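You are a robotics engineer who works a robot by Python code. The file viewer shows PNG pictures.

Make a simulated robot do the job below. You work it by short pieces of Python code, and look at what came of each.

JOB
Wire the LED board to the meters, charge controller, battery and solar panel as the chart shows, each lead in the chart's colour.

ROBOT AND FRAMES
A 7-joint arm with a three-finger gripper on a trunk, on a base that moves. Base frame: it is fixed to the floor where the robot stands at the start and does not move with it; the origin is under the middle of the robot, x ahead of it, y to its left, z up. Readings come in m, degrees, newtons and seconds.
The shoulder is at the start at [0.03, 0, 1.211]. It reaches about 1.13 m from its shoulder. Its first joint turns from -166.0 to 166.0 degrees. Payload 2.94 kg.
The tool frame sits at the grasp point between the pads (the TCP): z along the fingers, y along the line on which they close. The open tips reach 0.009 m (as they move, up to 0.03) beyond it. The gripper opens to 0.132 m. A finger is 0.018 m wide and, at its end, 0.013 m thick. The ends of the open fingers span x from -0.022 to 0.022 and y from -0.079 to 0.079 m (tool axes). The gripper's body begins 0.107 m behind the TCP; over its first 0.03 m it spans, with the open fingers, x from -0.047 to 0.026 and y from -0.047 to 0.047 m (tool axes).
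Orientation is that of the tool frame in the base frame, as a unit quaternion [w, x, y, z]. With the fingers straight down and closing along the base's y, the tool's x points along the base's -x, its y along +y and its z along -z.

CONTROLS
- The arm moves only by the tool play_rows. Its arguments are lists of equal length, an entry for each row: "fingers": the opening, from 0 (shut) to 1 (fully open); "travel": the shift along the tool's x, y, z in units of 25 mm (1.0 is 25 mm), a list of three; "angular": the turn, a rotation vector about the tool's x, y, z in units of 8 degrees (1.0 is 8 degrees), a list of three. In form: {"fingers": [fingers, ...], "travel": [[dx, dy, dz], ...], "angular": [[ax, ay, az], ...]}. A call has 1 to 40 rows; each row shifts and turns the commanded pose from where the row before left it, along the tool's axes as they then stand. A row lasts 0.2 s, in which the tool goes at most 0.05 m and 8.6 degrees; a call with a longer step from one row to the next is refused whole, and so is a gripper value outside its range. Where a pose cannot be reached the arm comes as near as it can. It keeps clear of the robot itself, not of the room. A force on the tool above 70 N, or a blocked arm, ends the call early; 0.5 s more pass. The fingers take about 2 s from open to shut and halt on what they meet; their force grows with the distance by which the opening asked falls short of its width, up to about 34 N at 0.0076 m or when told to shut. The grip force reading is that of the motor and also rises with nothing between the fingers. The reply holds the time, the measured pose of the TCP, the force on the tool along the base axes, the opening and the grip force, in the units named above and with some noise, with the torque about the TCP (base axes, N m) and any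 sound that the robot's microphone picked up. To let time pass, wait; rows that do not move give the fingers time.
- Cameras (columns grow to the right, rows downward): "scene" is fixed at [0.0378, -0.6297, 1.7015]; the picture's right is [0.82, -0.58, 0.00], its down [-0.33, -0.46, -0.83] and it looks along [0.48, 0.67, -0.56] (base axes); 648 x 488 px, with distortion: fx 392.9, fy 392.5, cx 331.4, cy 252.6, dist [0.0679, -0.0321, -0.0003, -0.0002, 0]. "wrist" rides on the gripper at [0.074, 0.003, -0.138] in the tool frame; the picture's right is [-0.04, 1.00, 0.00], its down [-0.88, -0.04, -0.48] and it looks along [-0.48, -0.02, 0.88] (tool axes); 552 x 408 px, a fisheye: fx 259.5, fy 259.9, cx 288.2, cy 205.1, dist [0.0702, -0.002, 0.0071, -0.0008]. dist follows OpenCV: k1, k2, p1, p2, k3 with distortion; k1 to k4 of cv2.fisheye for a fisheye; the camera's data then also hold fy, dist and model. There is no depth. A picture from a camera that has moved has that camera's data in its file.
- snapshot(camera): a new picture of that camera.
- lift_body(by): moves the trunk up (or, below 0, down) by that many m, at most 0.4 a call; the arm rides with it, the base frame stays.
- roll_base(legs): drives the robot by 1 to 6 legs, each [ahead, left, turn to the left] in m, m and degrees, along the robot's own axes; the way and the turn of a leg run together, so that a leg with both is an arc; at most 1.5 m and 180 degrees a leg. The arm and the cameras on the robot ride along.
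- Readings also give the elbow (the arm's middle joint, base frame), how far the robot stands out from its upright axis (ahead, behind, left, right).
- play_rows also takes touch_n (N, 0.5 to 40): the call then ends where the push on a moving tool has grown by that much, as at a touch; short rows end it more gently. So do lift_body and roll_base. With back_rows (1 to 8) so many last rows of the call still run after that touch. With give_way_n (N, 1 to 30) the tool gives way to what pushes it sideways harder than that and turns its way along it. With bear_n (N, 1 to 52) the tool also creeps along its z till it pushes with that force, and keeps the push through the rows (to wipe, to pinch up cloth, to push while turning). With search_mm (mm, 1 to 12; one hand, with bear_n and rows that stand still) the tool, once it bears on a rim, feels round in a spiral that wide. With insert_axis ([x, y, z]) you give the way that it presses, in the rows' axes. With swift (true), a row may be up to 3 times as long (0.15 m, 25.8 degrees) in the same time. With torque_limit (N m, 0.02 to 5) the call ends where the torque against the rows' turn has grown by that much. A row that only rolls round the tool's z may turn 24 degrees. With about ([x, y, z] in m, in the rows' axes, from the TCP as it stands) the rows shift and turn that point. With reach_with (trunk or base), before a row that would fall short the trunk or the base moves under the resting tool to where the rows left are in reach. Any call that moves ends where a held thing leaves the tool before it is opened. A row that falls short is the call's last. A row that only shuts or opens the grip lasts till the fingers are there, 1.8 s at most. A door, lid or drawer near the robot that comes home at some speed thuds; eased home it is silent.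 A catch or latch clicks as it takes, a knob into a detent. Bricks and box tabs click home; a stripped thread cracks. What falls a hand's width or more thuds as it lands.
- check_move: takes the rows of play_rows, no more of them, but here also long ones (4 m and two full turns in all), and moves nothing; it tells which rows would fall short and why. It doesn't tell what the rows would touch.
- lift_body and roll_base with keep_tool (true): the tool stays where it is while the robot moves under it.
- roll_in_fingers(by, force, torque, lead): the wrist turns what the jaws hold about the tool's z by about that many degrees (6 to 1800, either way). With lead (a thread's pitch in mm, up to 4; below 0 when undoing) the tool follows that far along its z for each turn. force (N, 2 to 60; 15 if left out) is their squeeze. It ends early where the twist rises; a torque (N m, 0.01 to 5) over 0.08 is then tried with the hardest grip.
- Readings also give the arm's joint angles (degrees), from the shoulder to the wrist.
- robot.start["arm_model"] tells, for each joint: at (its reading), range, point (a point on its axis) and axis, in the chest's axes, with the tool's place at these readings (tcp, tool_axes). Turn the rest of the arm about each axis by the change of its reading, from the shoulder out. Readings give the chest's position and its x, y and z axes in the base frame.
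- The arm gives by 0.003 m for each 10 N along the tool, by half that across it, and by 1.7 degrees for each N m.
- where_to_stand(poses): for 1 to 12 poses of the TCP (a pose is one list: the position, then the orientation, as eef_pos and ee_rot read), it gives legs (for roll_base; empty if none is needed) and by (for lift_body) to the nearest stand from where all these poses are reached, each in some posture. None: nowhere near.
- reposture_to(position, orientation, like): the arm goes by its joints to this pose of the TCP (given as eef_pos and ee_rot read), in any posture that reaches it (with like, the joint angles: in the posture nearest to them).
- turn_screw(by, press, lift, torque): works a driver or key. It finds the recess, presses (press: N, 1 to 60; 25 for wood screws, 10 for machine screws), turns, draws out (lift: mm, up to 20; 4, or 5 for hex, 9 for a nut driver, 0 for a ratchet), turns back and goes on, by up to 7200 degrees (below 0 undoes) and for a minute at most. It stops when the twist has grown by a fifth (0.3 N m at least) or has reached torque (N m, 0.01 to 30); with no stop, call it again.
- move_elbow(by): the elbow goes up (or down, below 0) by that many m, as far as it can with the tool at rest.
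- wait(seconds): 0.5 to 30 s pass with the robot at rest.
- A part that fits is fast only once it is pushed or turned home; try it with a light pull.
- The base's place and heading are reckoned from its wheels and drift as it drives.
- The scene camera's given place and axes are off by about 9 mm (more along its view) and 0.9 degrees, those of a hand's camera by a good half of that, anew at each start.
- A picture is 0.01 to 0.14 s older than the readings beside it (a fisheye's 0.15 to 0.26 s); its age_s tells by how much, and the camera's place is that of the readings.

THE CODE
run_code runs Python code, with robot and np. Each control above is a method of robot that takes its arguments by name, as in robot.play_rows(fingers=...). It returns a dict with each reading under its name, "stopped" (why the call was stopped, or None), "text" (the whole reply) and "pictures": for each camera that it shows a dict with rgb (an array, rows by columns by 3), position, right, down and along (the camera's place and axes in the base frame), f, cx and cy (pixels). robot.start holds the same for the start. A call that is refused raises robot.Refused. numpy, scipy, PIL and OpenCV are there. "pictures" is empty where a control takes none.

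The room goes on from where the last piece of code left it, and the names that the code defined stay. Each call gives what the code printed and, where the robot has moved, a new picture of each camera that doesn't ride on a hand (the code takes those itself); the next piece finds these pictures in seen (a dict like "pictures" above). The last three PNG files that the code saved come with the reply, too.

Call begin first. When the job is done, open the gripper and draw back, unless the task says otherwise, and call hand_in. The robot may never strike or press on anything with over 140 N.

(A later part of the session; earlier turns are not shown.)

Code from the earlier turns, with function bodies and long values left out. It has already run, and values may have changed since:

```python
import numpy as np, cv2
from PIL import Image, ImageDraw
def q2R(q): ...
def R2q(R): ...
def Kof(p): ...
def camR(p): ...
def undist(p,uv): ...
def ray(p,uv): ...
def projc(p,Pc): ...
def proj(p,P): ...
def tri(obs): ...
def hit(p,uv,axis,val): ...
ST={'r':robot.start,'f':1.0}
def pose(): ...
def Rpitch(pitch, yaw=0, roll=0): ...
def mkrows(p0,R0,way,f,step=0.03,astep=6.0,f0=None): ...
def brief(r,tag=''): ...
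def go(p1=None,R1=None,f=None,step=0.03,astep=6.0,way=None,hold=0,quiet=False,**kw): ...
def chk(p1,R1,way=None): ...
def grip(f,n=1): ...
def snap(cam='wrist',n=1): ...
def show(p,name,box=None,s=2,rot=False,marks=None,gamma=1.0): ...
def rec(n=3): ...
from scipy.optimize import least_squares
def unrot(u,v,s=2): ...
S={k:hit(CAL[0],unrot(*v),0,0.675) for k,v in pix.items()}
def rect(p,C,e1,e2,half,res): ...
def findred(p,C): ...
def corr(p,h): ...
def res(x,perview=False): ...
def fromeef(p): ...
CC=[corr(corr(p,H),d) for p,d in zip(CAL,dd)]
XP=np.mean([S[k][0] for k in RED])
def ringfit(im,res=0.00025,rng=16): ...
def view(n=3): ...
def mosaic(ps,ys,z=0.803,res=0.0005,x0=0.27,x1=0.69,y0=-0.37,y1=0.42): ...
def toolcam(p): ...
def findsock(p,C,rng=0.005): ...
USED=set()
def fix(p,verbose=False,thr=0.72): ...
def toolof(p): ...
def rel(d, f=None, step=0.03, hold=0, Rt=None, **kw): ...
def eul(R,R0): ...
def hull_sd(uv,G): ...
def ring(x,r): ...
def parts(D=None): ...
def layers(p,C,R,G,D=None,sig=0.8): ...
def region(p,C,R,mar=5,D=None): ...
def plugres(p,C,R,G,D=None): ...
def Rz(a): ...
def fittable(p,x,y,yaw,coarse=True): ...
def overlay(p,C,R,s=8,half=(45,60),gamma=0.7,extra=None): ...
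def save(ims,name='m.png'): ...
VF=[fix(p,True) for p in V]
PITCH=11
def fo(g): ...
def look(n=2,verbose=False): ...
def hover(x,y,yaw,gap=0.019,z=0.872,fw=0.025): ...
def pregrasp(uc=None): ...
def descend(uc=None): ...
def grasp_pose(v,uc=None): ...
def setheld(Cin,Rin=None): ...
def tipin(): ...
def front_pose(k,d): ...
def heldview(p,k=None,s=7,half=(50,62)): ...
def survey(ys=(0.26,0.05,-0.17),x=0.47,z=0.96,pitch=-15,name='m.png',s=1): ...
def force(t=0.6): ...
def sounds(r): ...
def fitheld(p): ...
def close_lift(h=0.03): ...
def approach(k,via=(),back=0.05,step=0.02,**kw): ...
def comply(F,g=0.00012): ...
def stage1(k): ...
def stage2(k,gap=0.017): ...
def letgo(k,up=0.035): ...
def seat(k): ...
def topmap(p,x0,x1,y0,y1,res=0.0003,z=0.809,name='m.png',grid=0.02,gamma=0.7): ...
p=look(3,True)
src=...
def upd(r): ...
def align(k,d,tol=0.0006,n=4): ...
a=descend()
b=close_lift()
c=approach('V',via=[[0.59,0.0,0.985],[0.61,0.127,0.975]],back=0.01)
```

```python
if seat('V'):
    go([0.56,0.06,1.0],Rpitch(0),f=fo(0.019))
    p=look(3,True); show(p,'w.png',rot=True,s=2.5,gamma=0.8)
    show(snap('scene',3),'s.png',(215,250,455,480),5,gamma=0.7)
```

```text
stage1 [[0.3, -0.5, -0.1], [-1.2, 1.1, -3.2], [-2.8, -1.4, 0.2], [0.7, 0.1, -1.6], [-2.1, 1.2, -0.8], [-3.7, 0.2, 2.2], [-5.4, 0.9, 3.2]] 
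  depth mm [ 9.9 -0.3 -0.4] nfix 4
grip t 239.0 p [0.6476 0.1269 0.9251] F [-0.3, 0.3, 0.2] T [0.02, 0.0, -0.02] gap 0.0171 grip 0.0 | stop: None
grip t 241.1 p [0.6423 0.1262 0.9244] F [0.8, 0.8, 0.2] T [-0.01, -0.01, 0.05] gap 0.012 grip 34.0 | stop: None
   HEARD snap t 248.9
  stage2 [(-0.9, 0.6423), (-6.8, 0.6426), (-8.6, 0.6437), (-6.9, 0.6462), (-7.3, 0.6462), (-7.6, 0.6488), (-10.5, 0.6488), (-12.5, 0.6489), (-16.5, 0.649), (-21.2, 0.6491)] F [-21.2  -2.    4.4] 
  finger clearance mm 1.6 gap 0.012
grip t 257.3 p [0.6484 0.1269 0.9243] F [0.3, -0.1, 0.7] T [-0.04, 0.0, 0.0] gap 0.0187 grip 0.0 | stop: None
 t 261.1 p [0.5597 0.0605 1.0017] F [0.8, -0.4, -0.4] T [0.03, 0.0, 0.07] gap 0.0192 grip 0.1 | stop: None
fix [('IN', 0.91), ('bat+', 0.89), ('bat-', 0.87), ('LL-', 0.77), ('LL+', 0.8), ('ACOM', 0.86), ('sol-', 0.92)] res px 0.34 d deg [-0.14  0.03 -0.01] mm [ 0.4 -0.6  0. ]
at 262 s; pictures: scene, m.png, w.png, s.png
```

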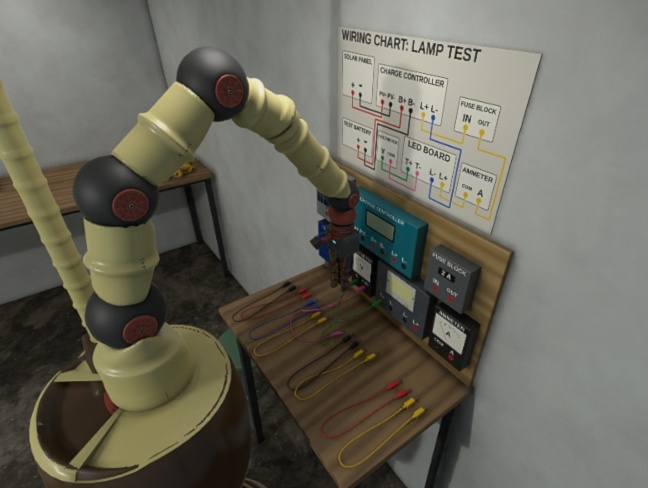

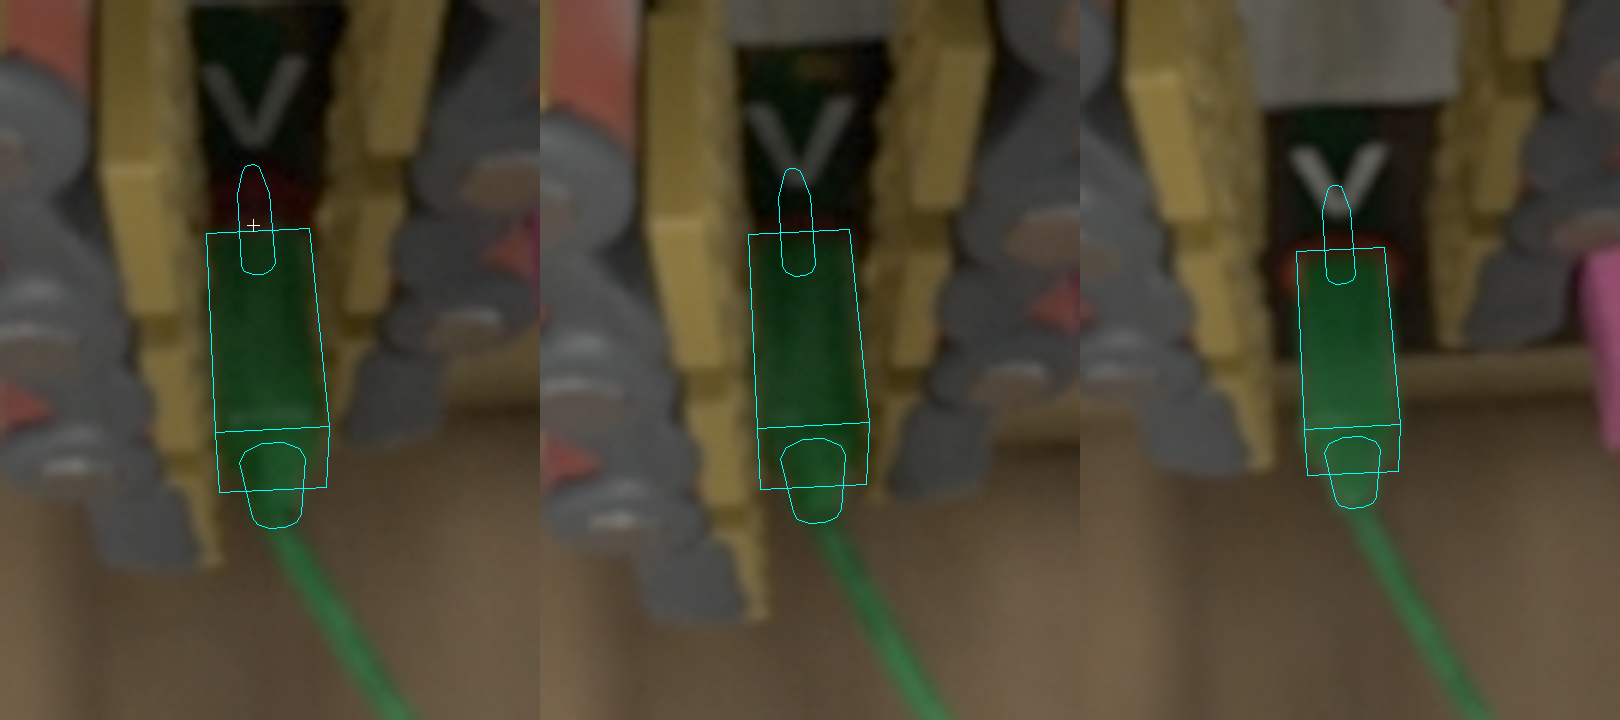

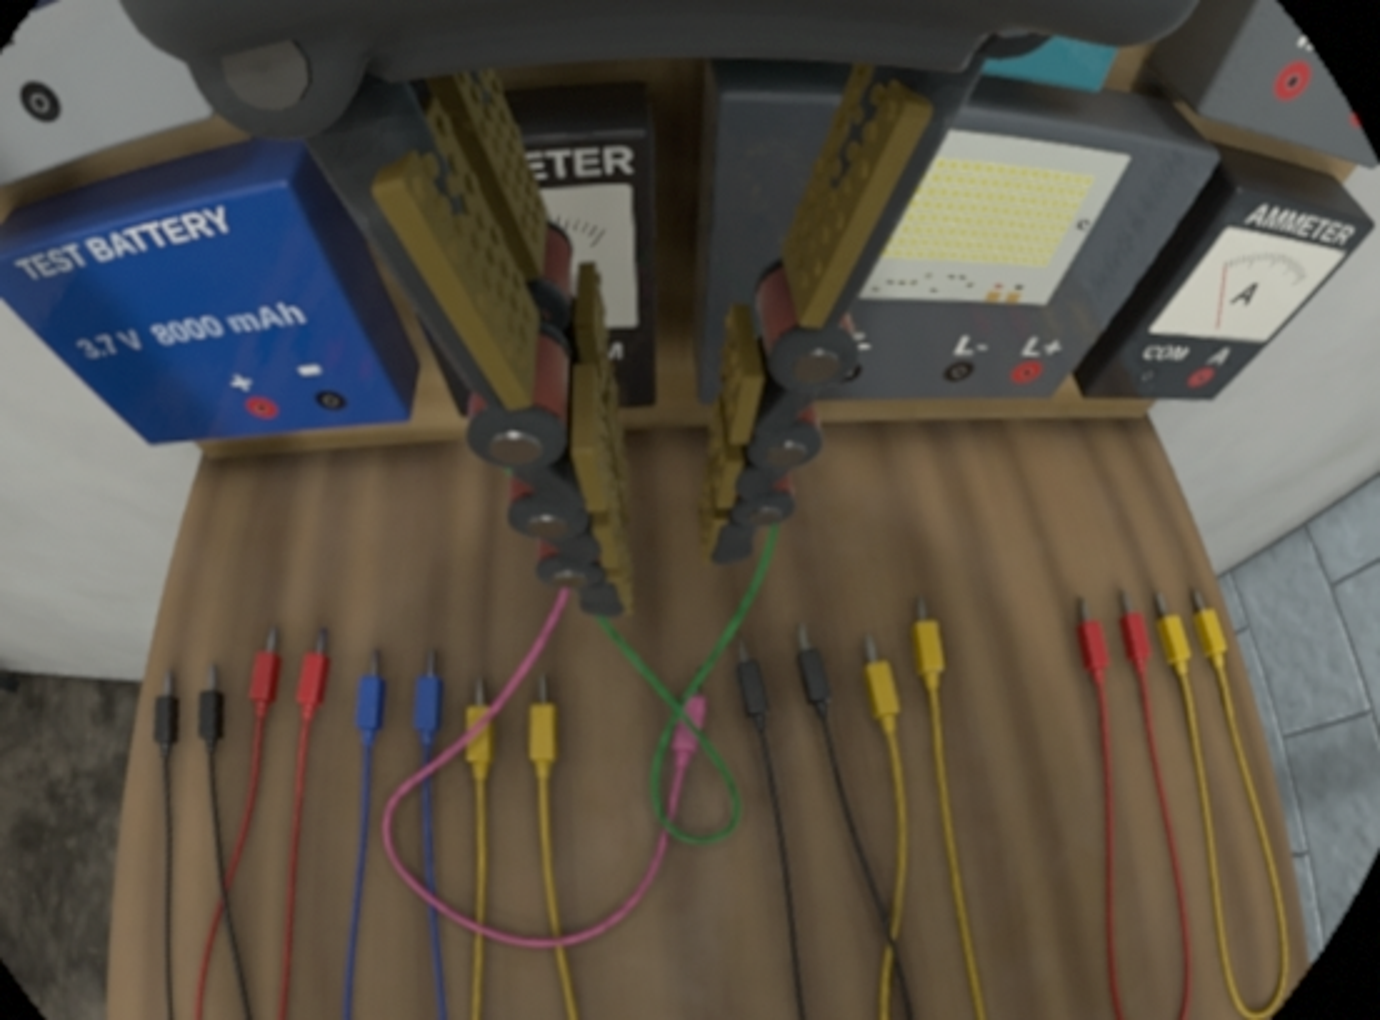

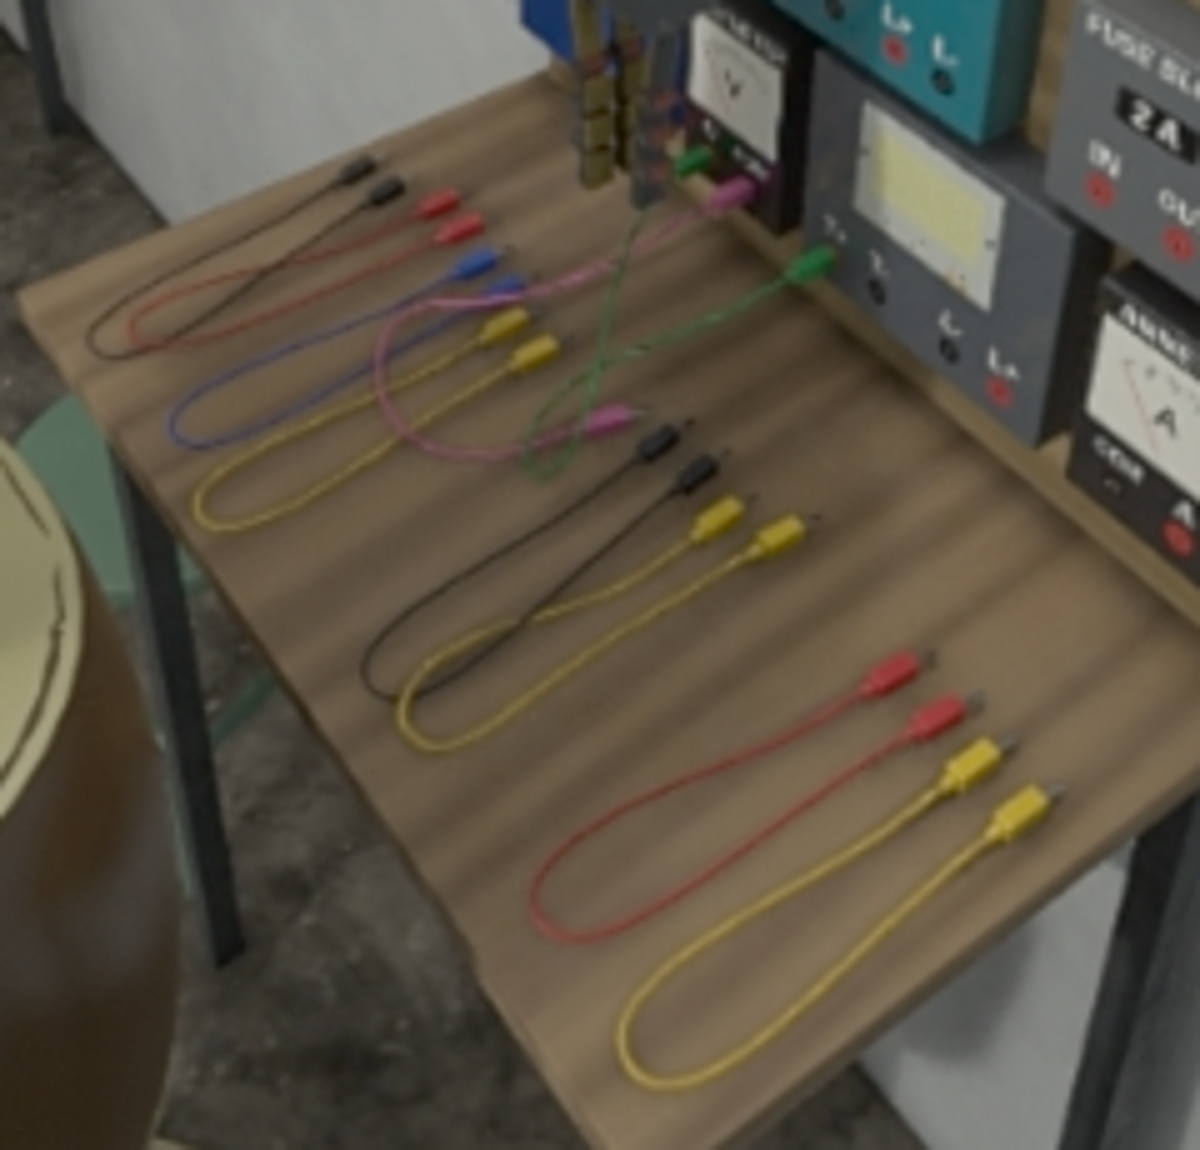

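```python
src=r'''
def place(x,y,yaw,via=(),gap=0.019,up=0.04,step=0.015):
    R=Rpitch(PITCH,yaw); T=np.array([x,y,0.806])-R@ST['Cin']
    r=go(way=[(np.array(v[:3]),Rpitch(PITCH,v[3] if len(v)>3 else yaw)) for v in via]+[(T+[0,0,0.02],R),(T+[0,0,0.006],R)],step=step,quiet=True,hold=1)
    if r['stopped']: return None
    r=rel([0,0,-0.009],step=0.0012,touch_n=3,quiet=True)
    grip(fo(gap),2); rel([0,0,up],step=0.01,quiet=True)
    p=look(2); ST['pv']=p; return overlay(p,np.array([x,y,0.806]),Rz(yaw),s=6)
def pick(x,y,yaw,**kw):
    a=hover(x,y,yaw,**kw); v=ST['plug']
    if np.hypot(v[0]-x,v[1]-y)>0.006 or abs(v[2]-yaw)>9: print('fit far from guess'); save([a]); return None
    b=pregrasp(); c=descend()
    if ST['pv']['tp'][2]>0.8345: print('stopped high'); save([a,b,c]); return None
    d=close_lift(); return [a,c,d]
'''
open('h6.py','a').write(src); exec(src)
go([0.57,-0.09,0.97],Rpitch(11))
ims=pick(0.565,-0.0855,-3)
if ims:
    ims.append(place(0.555,-0.155,-10,via=[[0.555,-0.12,0.86]])); save(ims)
    go([0.53,-0.10,0.93],Rpitch(-5)); p=look(3); topmap(p,0.30,0.62,-0.31,0.1,name='t.png')
```

```text
t 263.9 p [ 0.5711 -0.0881  0.9687] F [-0.2, 0.2, -1.2] T [0.0, -0.02, -0.03] gap 0.0192 grip 0.1 | stop: None
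plug [ 0.5647 -0.0846 -3.4348] rms 5.4 nfix 3
pregrasp err mm [ 1.6 -1.2  0.9] nfix 4
 t 271.9 p [ 0.5543 -0.0829  0.8331] F [-0.1, 0.0, 1.4] T [0.05, -0.03, -0.02] gap 0.019 grip 0.0 | stop: stopped in row 14: the force on the tool changed by as much as was asked; the commanded pose now lies on the row's line, as far along as the tool got
down err mm [-0.  -0.7  0.4] eef z 0.8322
grip t 273.8 p [ 0.5544 -0.0835  0.832 ] F [-0.5, -0.1, -0.2] T [0.03, 0.02, -0.02] gap 0.0119 grip 33.5 | stop: None
held: du mm 1.5 rms 5.2 gap 0.0119
 t 279.4 p [ 0.5434 -0.1517  0.8324] F [-0.5, 0.3, 0.6] T [-0.03, 0.01, 0.02] gap 0.0119 grip 34.0 | stop: stopped in row 8: the force on the tool changed by as much as was asked; the commanded pose now lies on the row's line, as far along as the tool got
grip t 280.1 p [ 0.5432 -0.1519  0.8326] F [-0.4, -1.0, 2.2] T [-0.03, 0.04, 0.03] gap 0.0191 grip 0.0 | stop: None
 t 283.1 p [ 0.5288 -0.1015  0.9297] F [0.7, 0.7, -0.1] T [0.02, 0.03, -0.01] gap 0.0191 grip 0.0 | stop: None
map: x=0.6199-row*0.0003, y=0.0999-col*0.0003
at 284 s; pictures: scene, t.png
```

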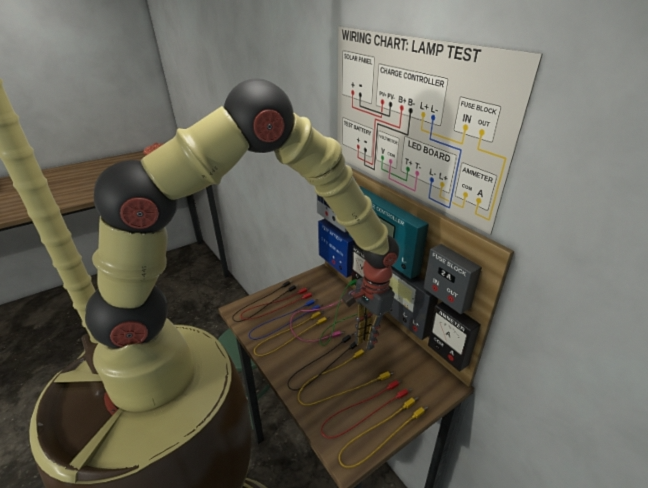

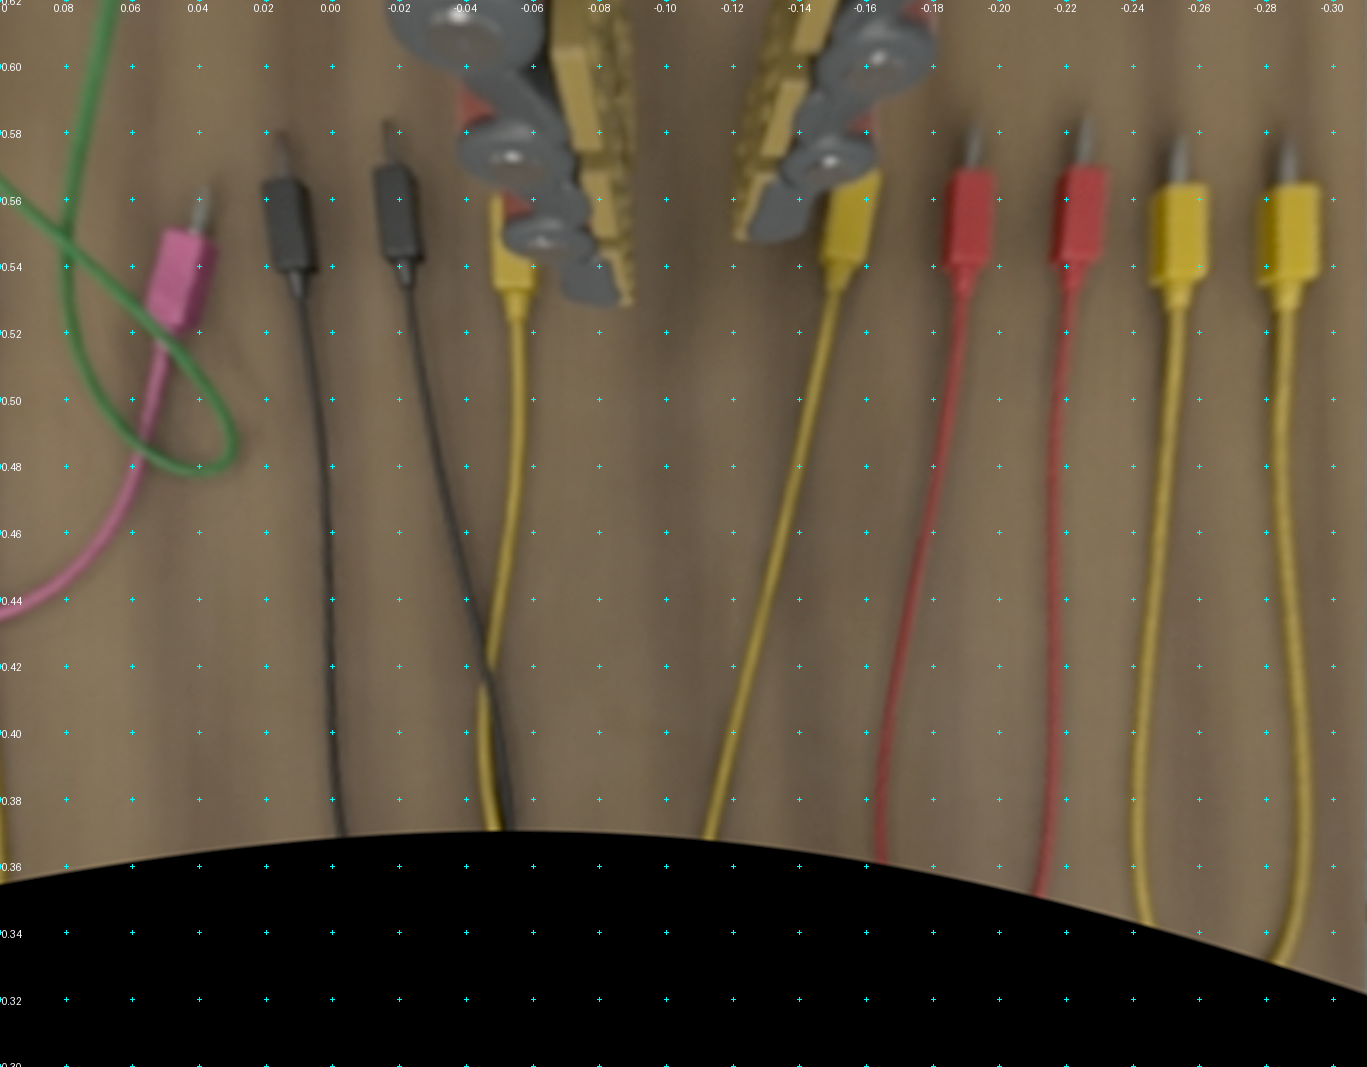

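```python
def save(ims,name='m.png'):
    I=Image.fromarray(np.hstack([i for i in ims if i is not None]))
    if I.width>1700: I=I.resize((1700,int(I.height*1700/I.width)),Image.LANCZOS)
    I.save(name)
ims=pick(0.556,-0.020,7)
if ims:
    ims.append(place(0.555,-0.088,-8,via=[[0.55,-0.05,0.865]])); save(ims)
    go([0.51,-0.06,0.94],Rpitch(-15),f=fo(0.08)); p=look(3); topmap(p,0.29,0.62,-0.31,0.1,name='t.png')
```

```text
plug [ 0.5552 -0.0191  7.0672] rms 3.6 nfix 7
pregrasp err mm [ 0.2  0.7 -0.7] nfix 6
 t 290.9 p [ 0.5456 -0.0205  0.8327] F [-0.1, 0.0, 1.3] T [0.01, 0.04, 0.01] gap 0.0188 grip 0.0 | stop: stopped in row 14: the force on the tool changed by as much as was asked; the commanded pose now lies on the row's line, as far along as the tool got
down err mm [-0.1 -0.7  0.4] eef z 0.8327
grip t 292.7 p [ 0.5456 -0.0201  0.8328] F [-0.9, -0.9, 0.0] T [0.03, 0.02, 0.0] gap 0.0118 grip 33.7 | stop: None
held: du mm 0.0 rms 3.1 gap 0.0118
 t 298.4 p [ 0.544  -0.0847  0.8316] F [0.0, 0.3, 1.4] T [0.01, -0.05, 0.03] gap 0.0118 grip 34.1 | stop: stopped in row 8: the force on the tool changed by as much as was asked; the commanded pose now lies on the row's line, as far along as the tool got
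grip t 299.4 p [ 0.5429 -0.0842  0.8324] F [-1.2, -1.2, 2.7] T [0.02, 0.05, 0.0] gap 0.0185 grip 0.3 | stop: None
 t 302.5 p [ 0.5088 -0.0605  0.9382] F [0.2, -0.8, 0.6] T [-0.01, -0.03, 0.04] gap 0.0797 grip 0.0 | stop: None
map: x=0.6200-row*0.0003, y=0.0999-col*0.0003
at 303 s; pictures: scene, m.png, t.png
```

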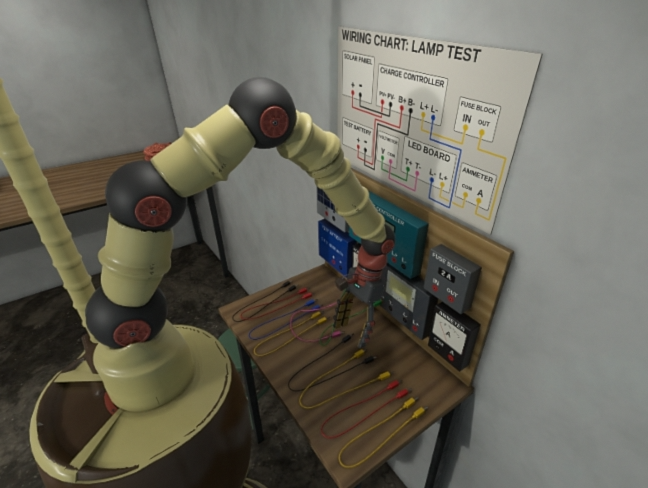

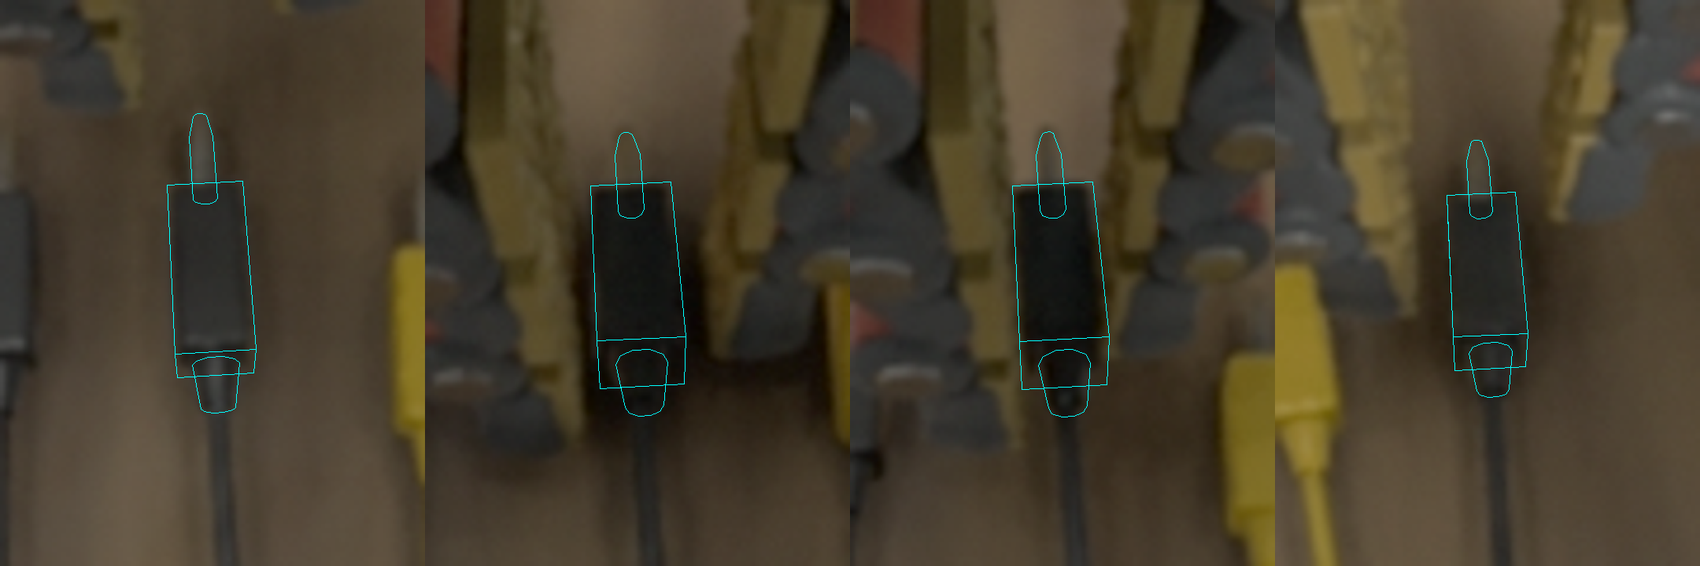

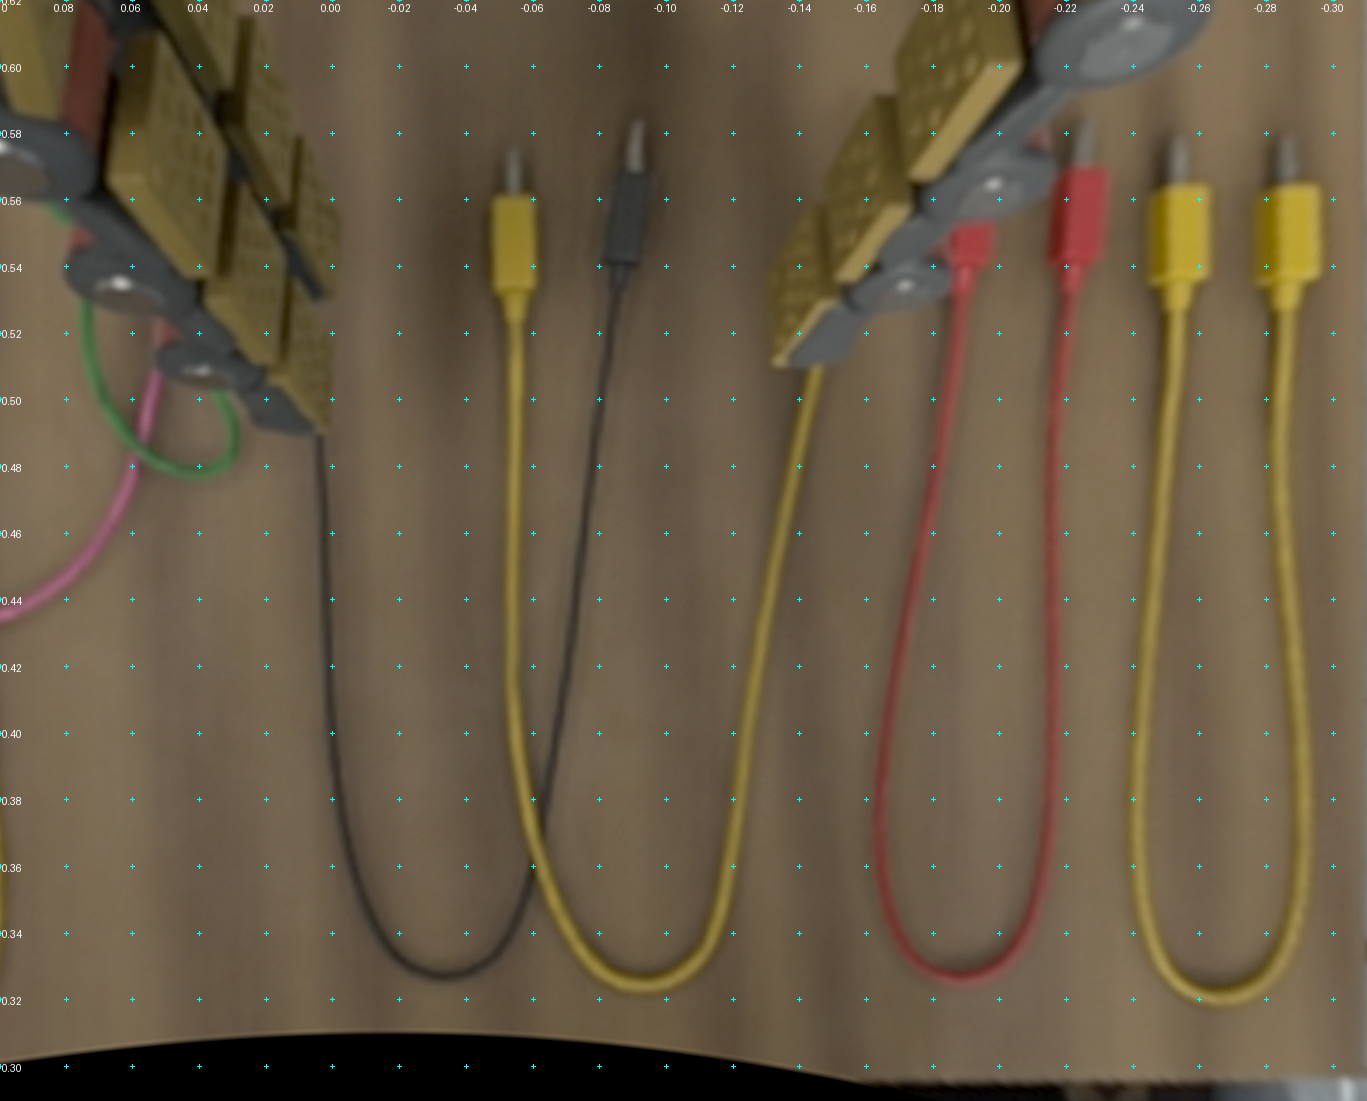

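```python
go([0.56,-0.055,0.93],Rpitch(11),f=fo(0.019),hold=2)
ims=pick(0.547,-0.0545,1)
if ims:
    ims.append(approach('LL+',via=[[0.54,-0.08,0.90],[0.56,-0.13,0.927]])); save(ims); show(ST['pv'],'w.png',rot=True,gamma=0.8)
```

```text
t 304.5 p [ 0.5592 -0.0548  0.9313] F [0.8, -0.3, -0.3] T [-0.04, 0.0, 0.01] gap 0.0189 grip 0.1 | stop: None
plug [ 0.5466 -0.0542  0.6873] rms 5.1 nfix 4
pregrasp err mm [ 0.4 -0.1  1.1] nfix 5
 t 311.4 p [ 0.5376 -0.0526  0.832 ] F [1.0, -0.5, 1.4] T [0.01, -0.04, -0.01] gap 0.0189 grip 0.1 | stop: stopped in row 15: the force on the tool changed by as much as was asked; the commanded pose now lies on the row's line, as far along as the tool got
down err mm [0.  0.7 0.2] eef z 0.832
grip t 313.3 p [ 0.5372 -0.0525  0.832 ] F [0.4, -1.0, -1.6] T [0.0, -0.02, -0.02] gap 0.0118 grip 33.9 | stop: None
held: du mm 1.0 rms 4.5 gap 0.0118
  joints [14.1, 21.6, 34.7, 90.0, 7.8, 23.0, -21.2] F [-0.8, -0.2, -0.3]
  align LL+ tip err mm [5.7 0.7 0.1] deg [-0.1  0.  -0.1] nfix 4
  align LL+ tip err mm [ 0.9 -0.8  0.1] deg [-0.1 -0.1 -0.2] nfix 4
  align LL+ tip err mm [-0.2 -0.7 -0. ] deg [-0.   0.  -0.2] nfix 4
  align LL+ tip err mm [ 0.3  1.  -0.3] deg [-0.2 -0.2 -0.3] nfix 3
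at 322 s; pictures: scene, m.png, w.png
```

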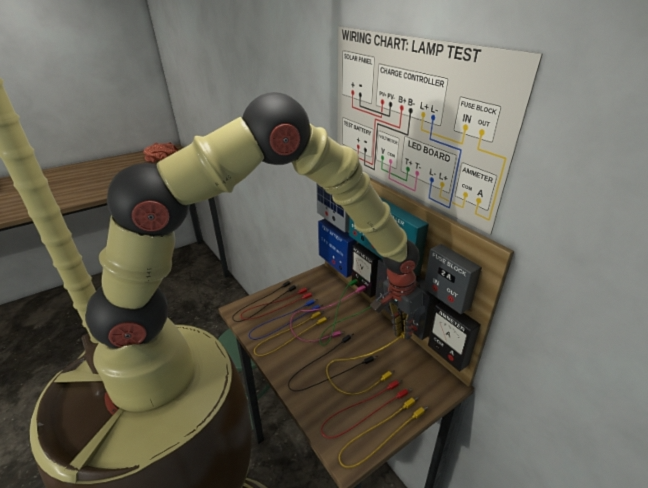

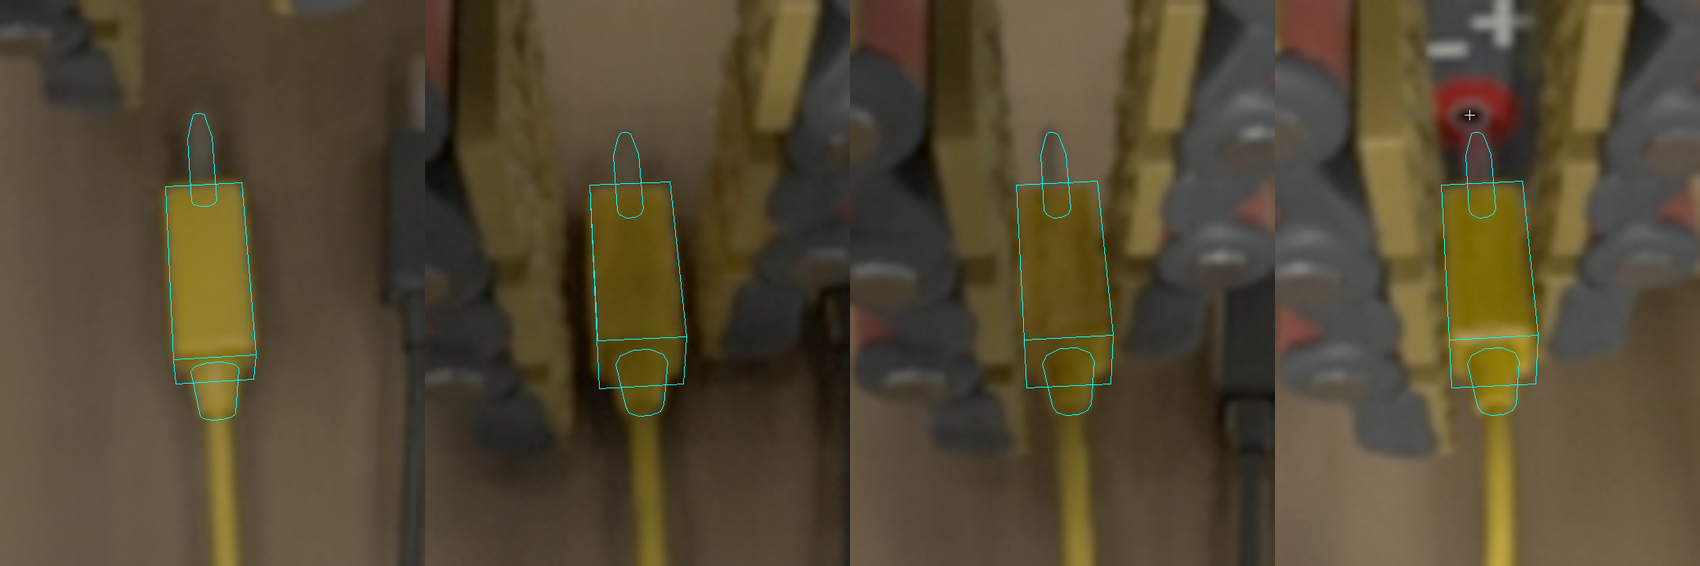

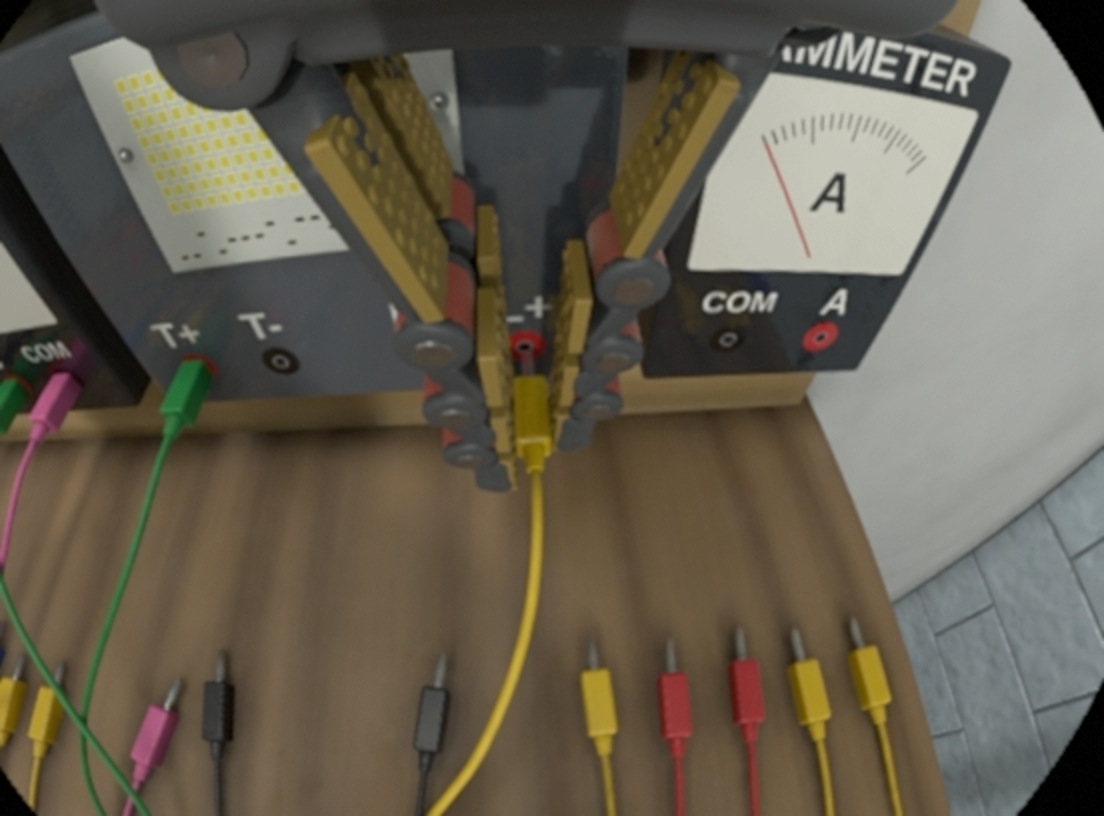

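```python
rel([0,0.0005,0],quiet=True)
seat('LL+')
```

```text
stage1 [[0.1, -1.0, -0.6], [-0.9, -0.2, 1.0], [-1.4, -1.5, 2.5], [-3.9, 0.8, 0.5], [-1.5, 1.4, -0.9], [-4.0, 0.9, -0.6], [-7.4, 1.2, 0.7], [-8.8, 0.7, 1.7]] 
  depth mm [11.4 -0.7 -0.7] nfix 3
grip t 338.6 p [ 0.6478 -0.1339  0.9264] F [-0.6, 0.2, 0.8] T [0.0, 0.03, -0.03] gap 0.0172 grip 0.0 | stop: None
grip t 340.8 p [ 0.6437 -0.1338  0.9241] F [-0.7, 1.6, -0.4] T [0.03, -0.02, 0.07] gap 0.0122 grip 33.9 | stop: None
   HEARD snap t 346.2
  stage2 [(-5.1, 0.6438), (-7.8, 0.6438), (-9.7, 0.6441), (-6.9, 0.646), (-8.2, 0.6465), (-8.8, 0.6484), (-14.2, 0.6484), (-16.2, 0.6484), (-19.4, 0.6485)] F [-19.4   0.8   4.2] 
  finger clearance mm 1.4 gap 0.0122
grip t 355.8 p [ 0.6486 -0.1325  0.9253] F [-0.4, -0.2, 0.2] T [0.01, 0.0, 0.01] gap 0.0191 grip 0.0 | stop: None
at 357 s; pictures: scene, m.png, w.png
```

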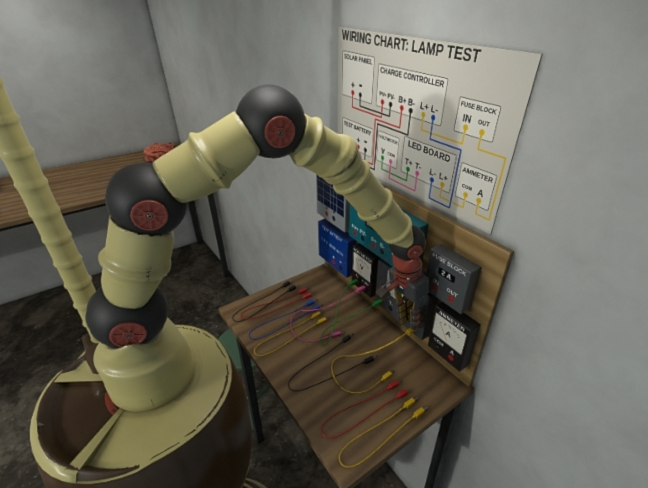

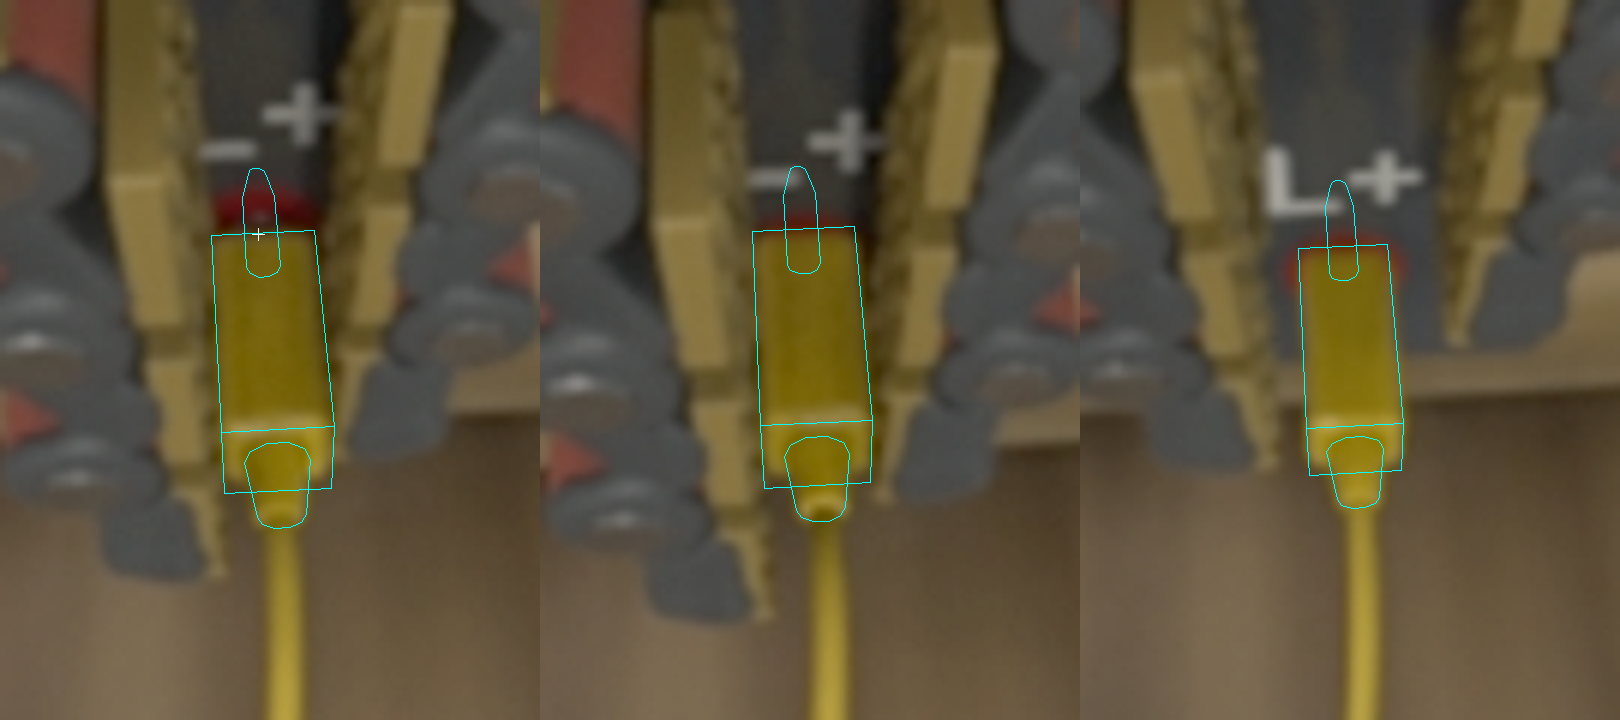

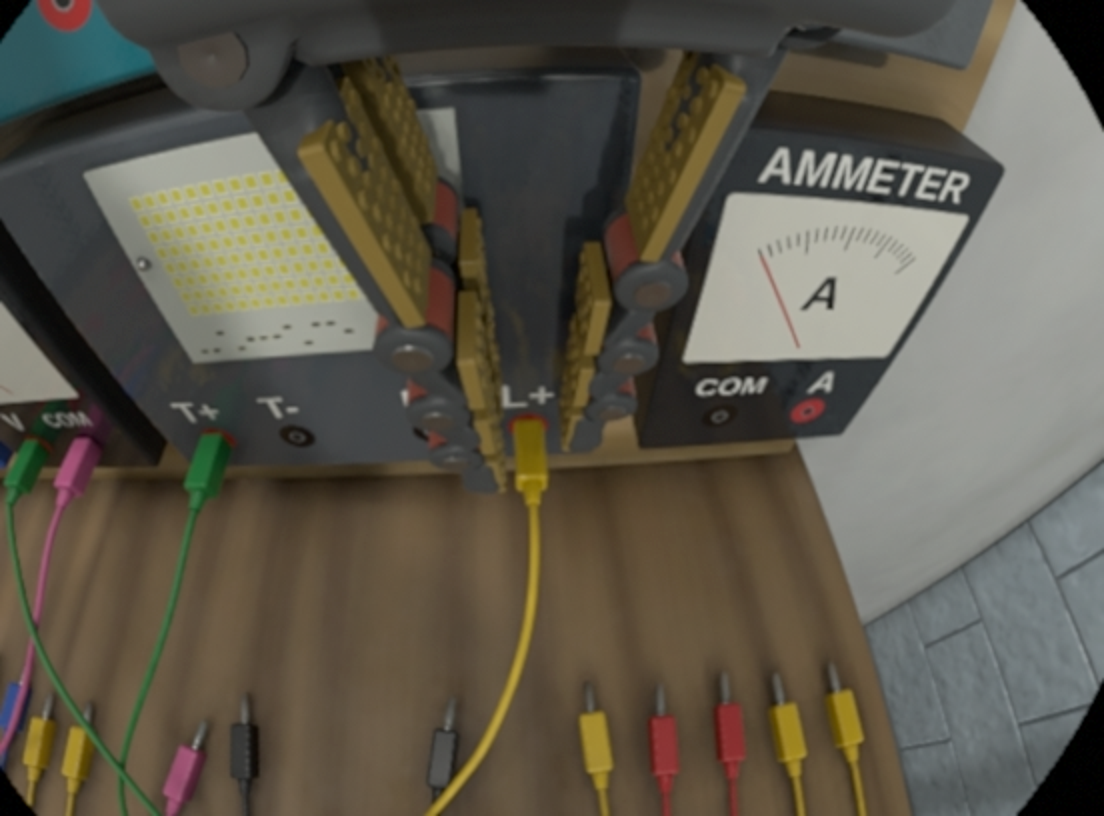

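```python
src=r'''
LRES=0.0004; LH=28
def grey(im): return im.astype(np.float32)@np.array([.35,.45,.2],np.float32)
def matchlm(p,C,t,rng=0.004):
    m=int(rng/LRES); im,_=rect(p,C,[0,-1,0],[0,0,-1],((LH+m)*LRES,(LH+m)*LRES),LRES)
    sc=cv2.matchTemplate(grey(im),t,cv2.TM_CCOEFF_NORMED); j,i=np.unravel_index(sc.argmax(),sc.shape)
    if i in(0,2*m) or j in (0,2*m): return None,0
    di=0.5*(sc[j,i-1]-sc[j,i+1])/(sc[j,i-1]-2*sc[j,i]+sc[j,i+1]-1e-9); dj=0.5*(sc[j-1,i]-sc[j+1,i])/(sc[j-1,i]-2*sc[j,i]+sc[j+1,i]-1e-9)
    return np.array(C)+np.array([0,-(i+di-m)*LRES,-(j+dj-m)*LRES]),float(sc[j,i])
def visible(p,C,dmax=0.42):
    uv=proj(p,C)[0]; d=C-p['position']; n=np.linalg.norm(d)
    return 10<uv[0]<542 and 10<uv[1]<398 and d@p['along']>0.3*n and n<dmax
def fix(p,verbose=False,thr=0.72):
    obs=[]
    for k,C in S.items():
        if k in USED or not visible(p,C): continue
        X,sc=findsock(p,C,0.004)
        if X is not None and sc>thr: obs.append((k,C,proj(p,X)[0],0.15))
    for i,(C,t) in enumerate(LM):
        if not visible(p,C,0.36): continue
        X,sc=matchlm(p,C,t)
        if X is not None and sc>0.86: obs.append((i,C,proj(p,X)[0],0.25))
    if not obs:
        q=dict(p); q['nfix']=0; return q
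    P=np.array([o[1] for o in obs]); U=np.array([o[2] for o in obs]); W=np.array([o[3] for o in obs])[:,None]
    f=lambda h: np.r_[((proj(corr(p,h),P)-U)/W).ravel(),h/np.array([.003]*3+[.001]*3)]
    s=least_squares(f,np.zeros(6),x_scale=0.001,loss='soft_l1',f_scale=1.5)
    q=corr(p,s.x); q['nfix']=len(obs)
    if verbose: print('fix',[o[0] for o in obs],'rms',np.sqrt(np.mean(s.fun[:-6]**2)).round(2),'d deg',np.degrees(s.x[:3]).round(2),'mm',(s.x[3:]*1000).round(1))
    return q
'''
open('h7.py','w').write(src); exec(src)
REF=CC+VF
cands=[]
for vi,q in enumerate(REF):
    im,P=rect(q,[XP,0.03,1.06],[0,-1,0],[0,0,-1],(0.35,0.18),0.001)
    g=grey(im); d=np.linalg.norm(P-q['position'],axis=2)
    pts=cv2.goodFeaturesToTrack(cv2.GaussianBlur(g,(0,0),1),150,0.03,10,mask=(d<0.33).astype(np.uint8),blockSize=9)
    for u,v in pts.reshape(-1,2).astype(int):
        C=P[v,u]
        if min(np.linalg.norm(C-s_) for s_ in S.values())<0.016 or not visible(q,C): continue
        t=grey(rect(q,C,[0,-1,0],[0,0,-1],(LH*LRES,LH*LRES),LRES)[0])
        if t.min()<1 or t.std()<8: continue
        n=0;bad=0
        for vj,q2 in enumerate(REF):
            if vj==vi or not visible(q2,C,0.36) or np.linalg.norm(q2['position']-q['position'])<0.05: continue
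            X,sc=matchlm(q2,C,t)
            if X is not None and sc>0.86:
                if np.linalg.norm(X-C)<0.0006: n+=1
                else: bad+=1
        if n>=1 and bad<=n//3: cands.append((d[v,u]**2/(XP-q['position'][0])/(1+0.15*n),C,t))
cands.sort(key=lambda c:c[0]); LM=[]
for _,C,t in cands:
    if all(np.linalg.norm(C-c)>0.016 for c,_ in LM): LM.append((C,t))
print(len(cands),len(LM))
canvas=np.zeros((900,1750),np.uint8)
for C,t in LM:
    u=int((0.38-C[1])/LRES);v=int((1.24-C[2])/LRES)
    if LH<u<1750-LH-1 and LH<v<900-LH-1: canvas[v-LH:v+LH+1,u-LH:u+LH+1]=np.clip(t*1.4,0,255)
Image.fromarray(canvas[:,:1700]).save('lm.png')
q=fix(view(2),True)
```

```text
307 75
fix ['T-', 'ACOM', 'A', 2, 4, 12, 13, 17, 33, 54, 59, 60, 61, 62, 66, 67, 70, 74] rms 0.8 d deg [-0.34  0.   -0.  ] mm [-0.1 -0.3  0.7]
at 358 s; pictures: scene, lm.png
```

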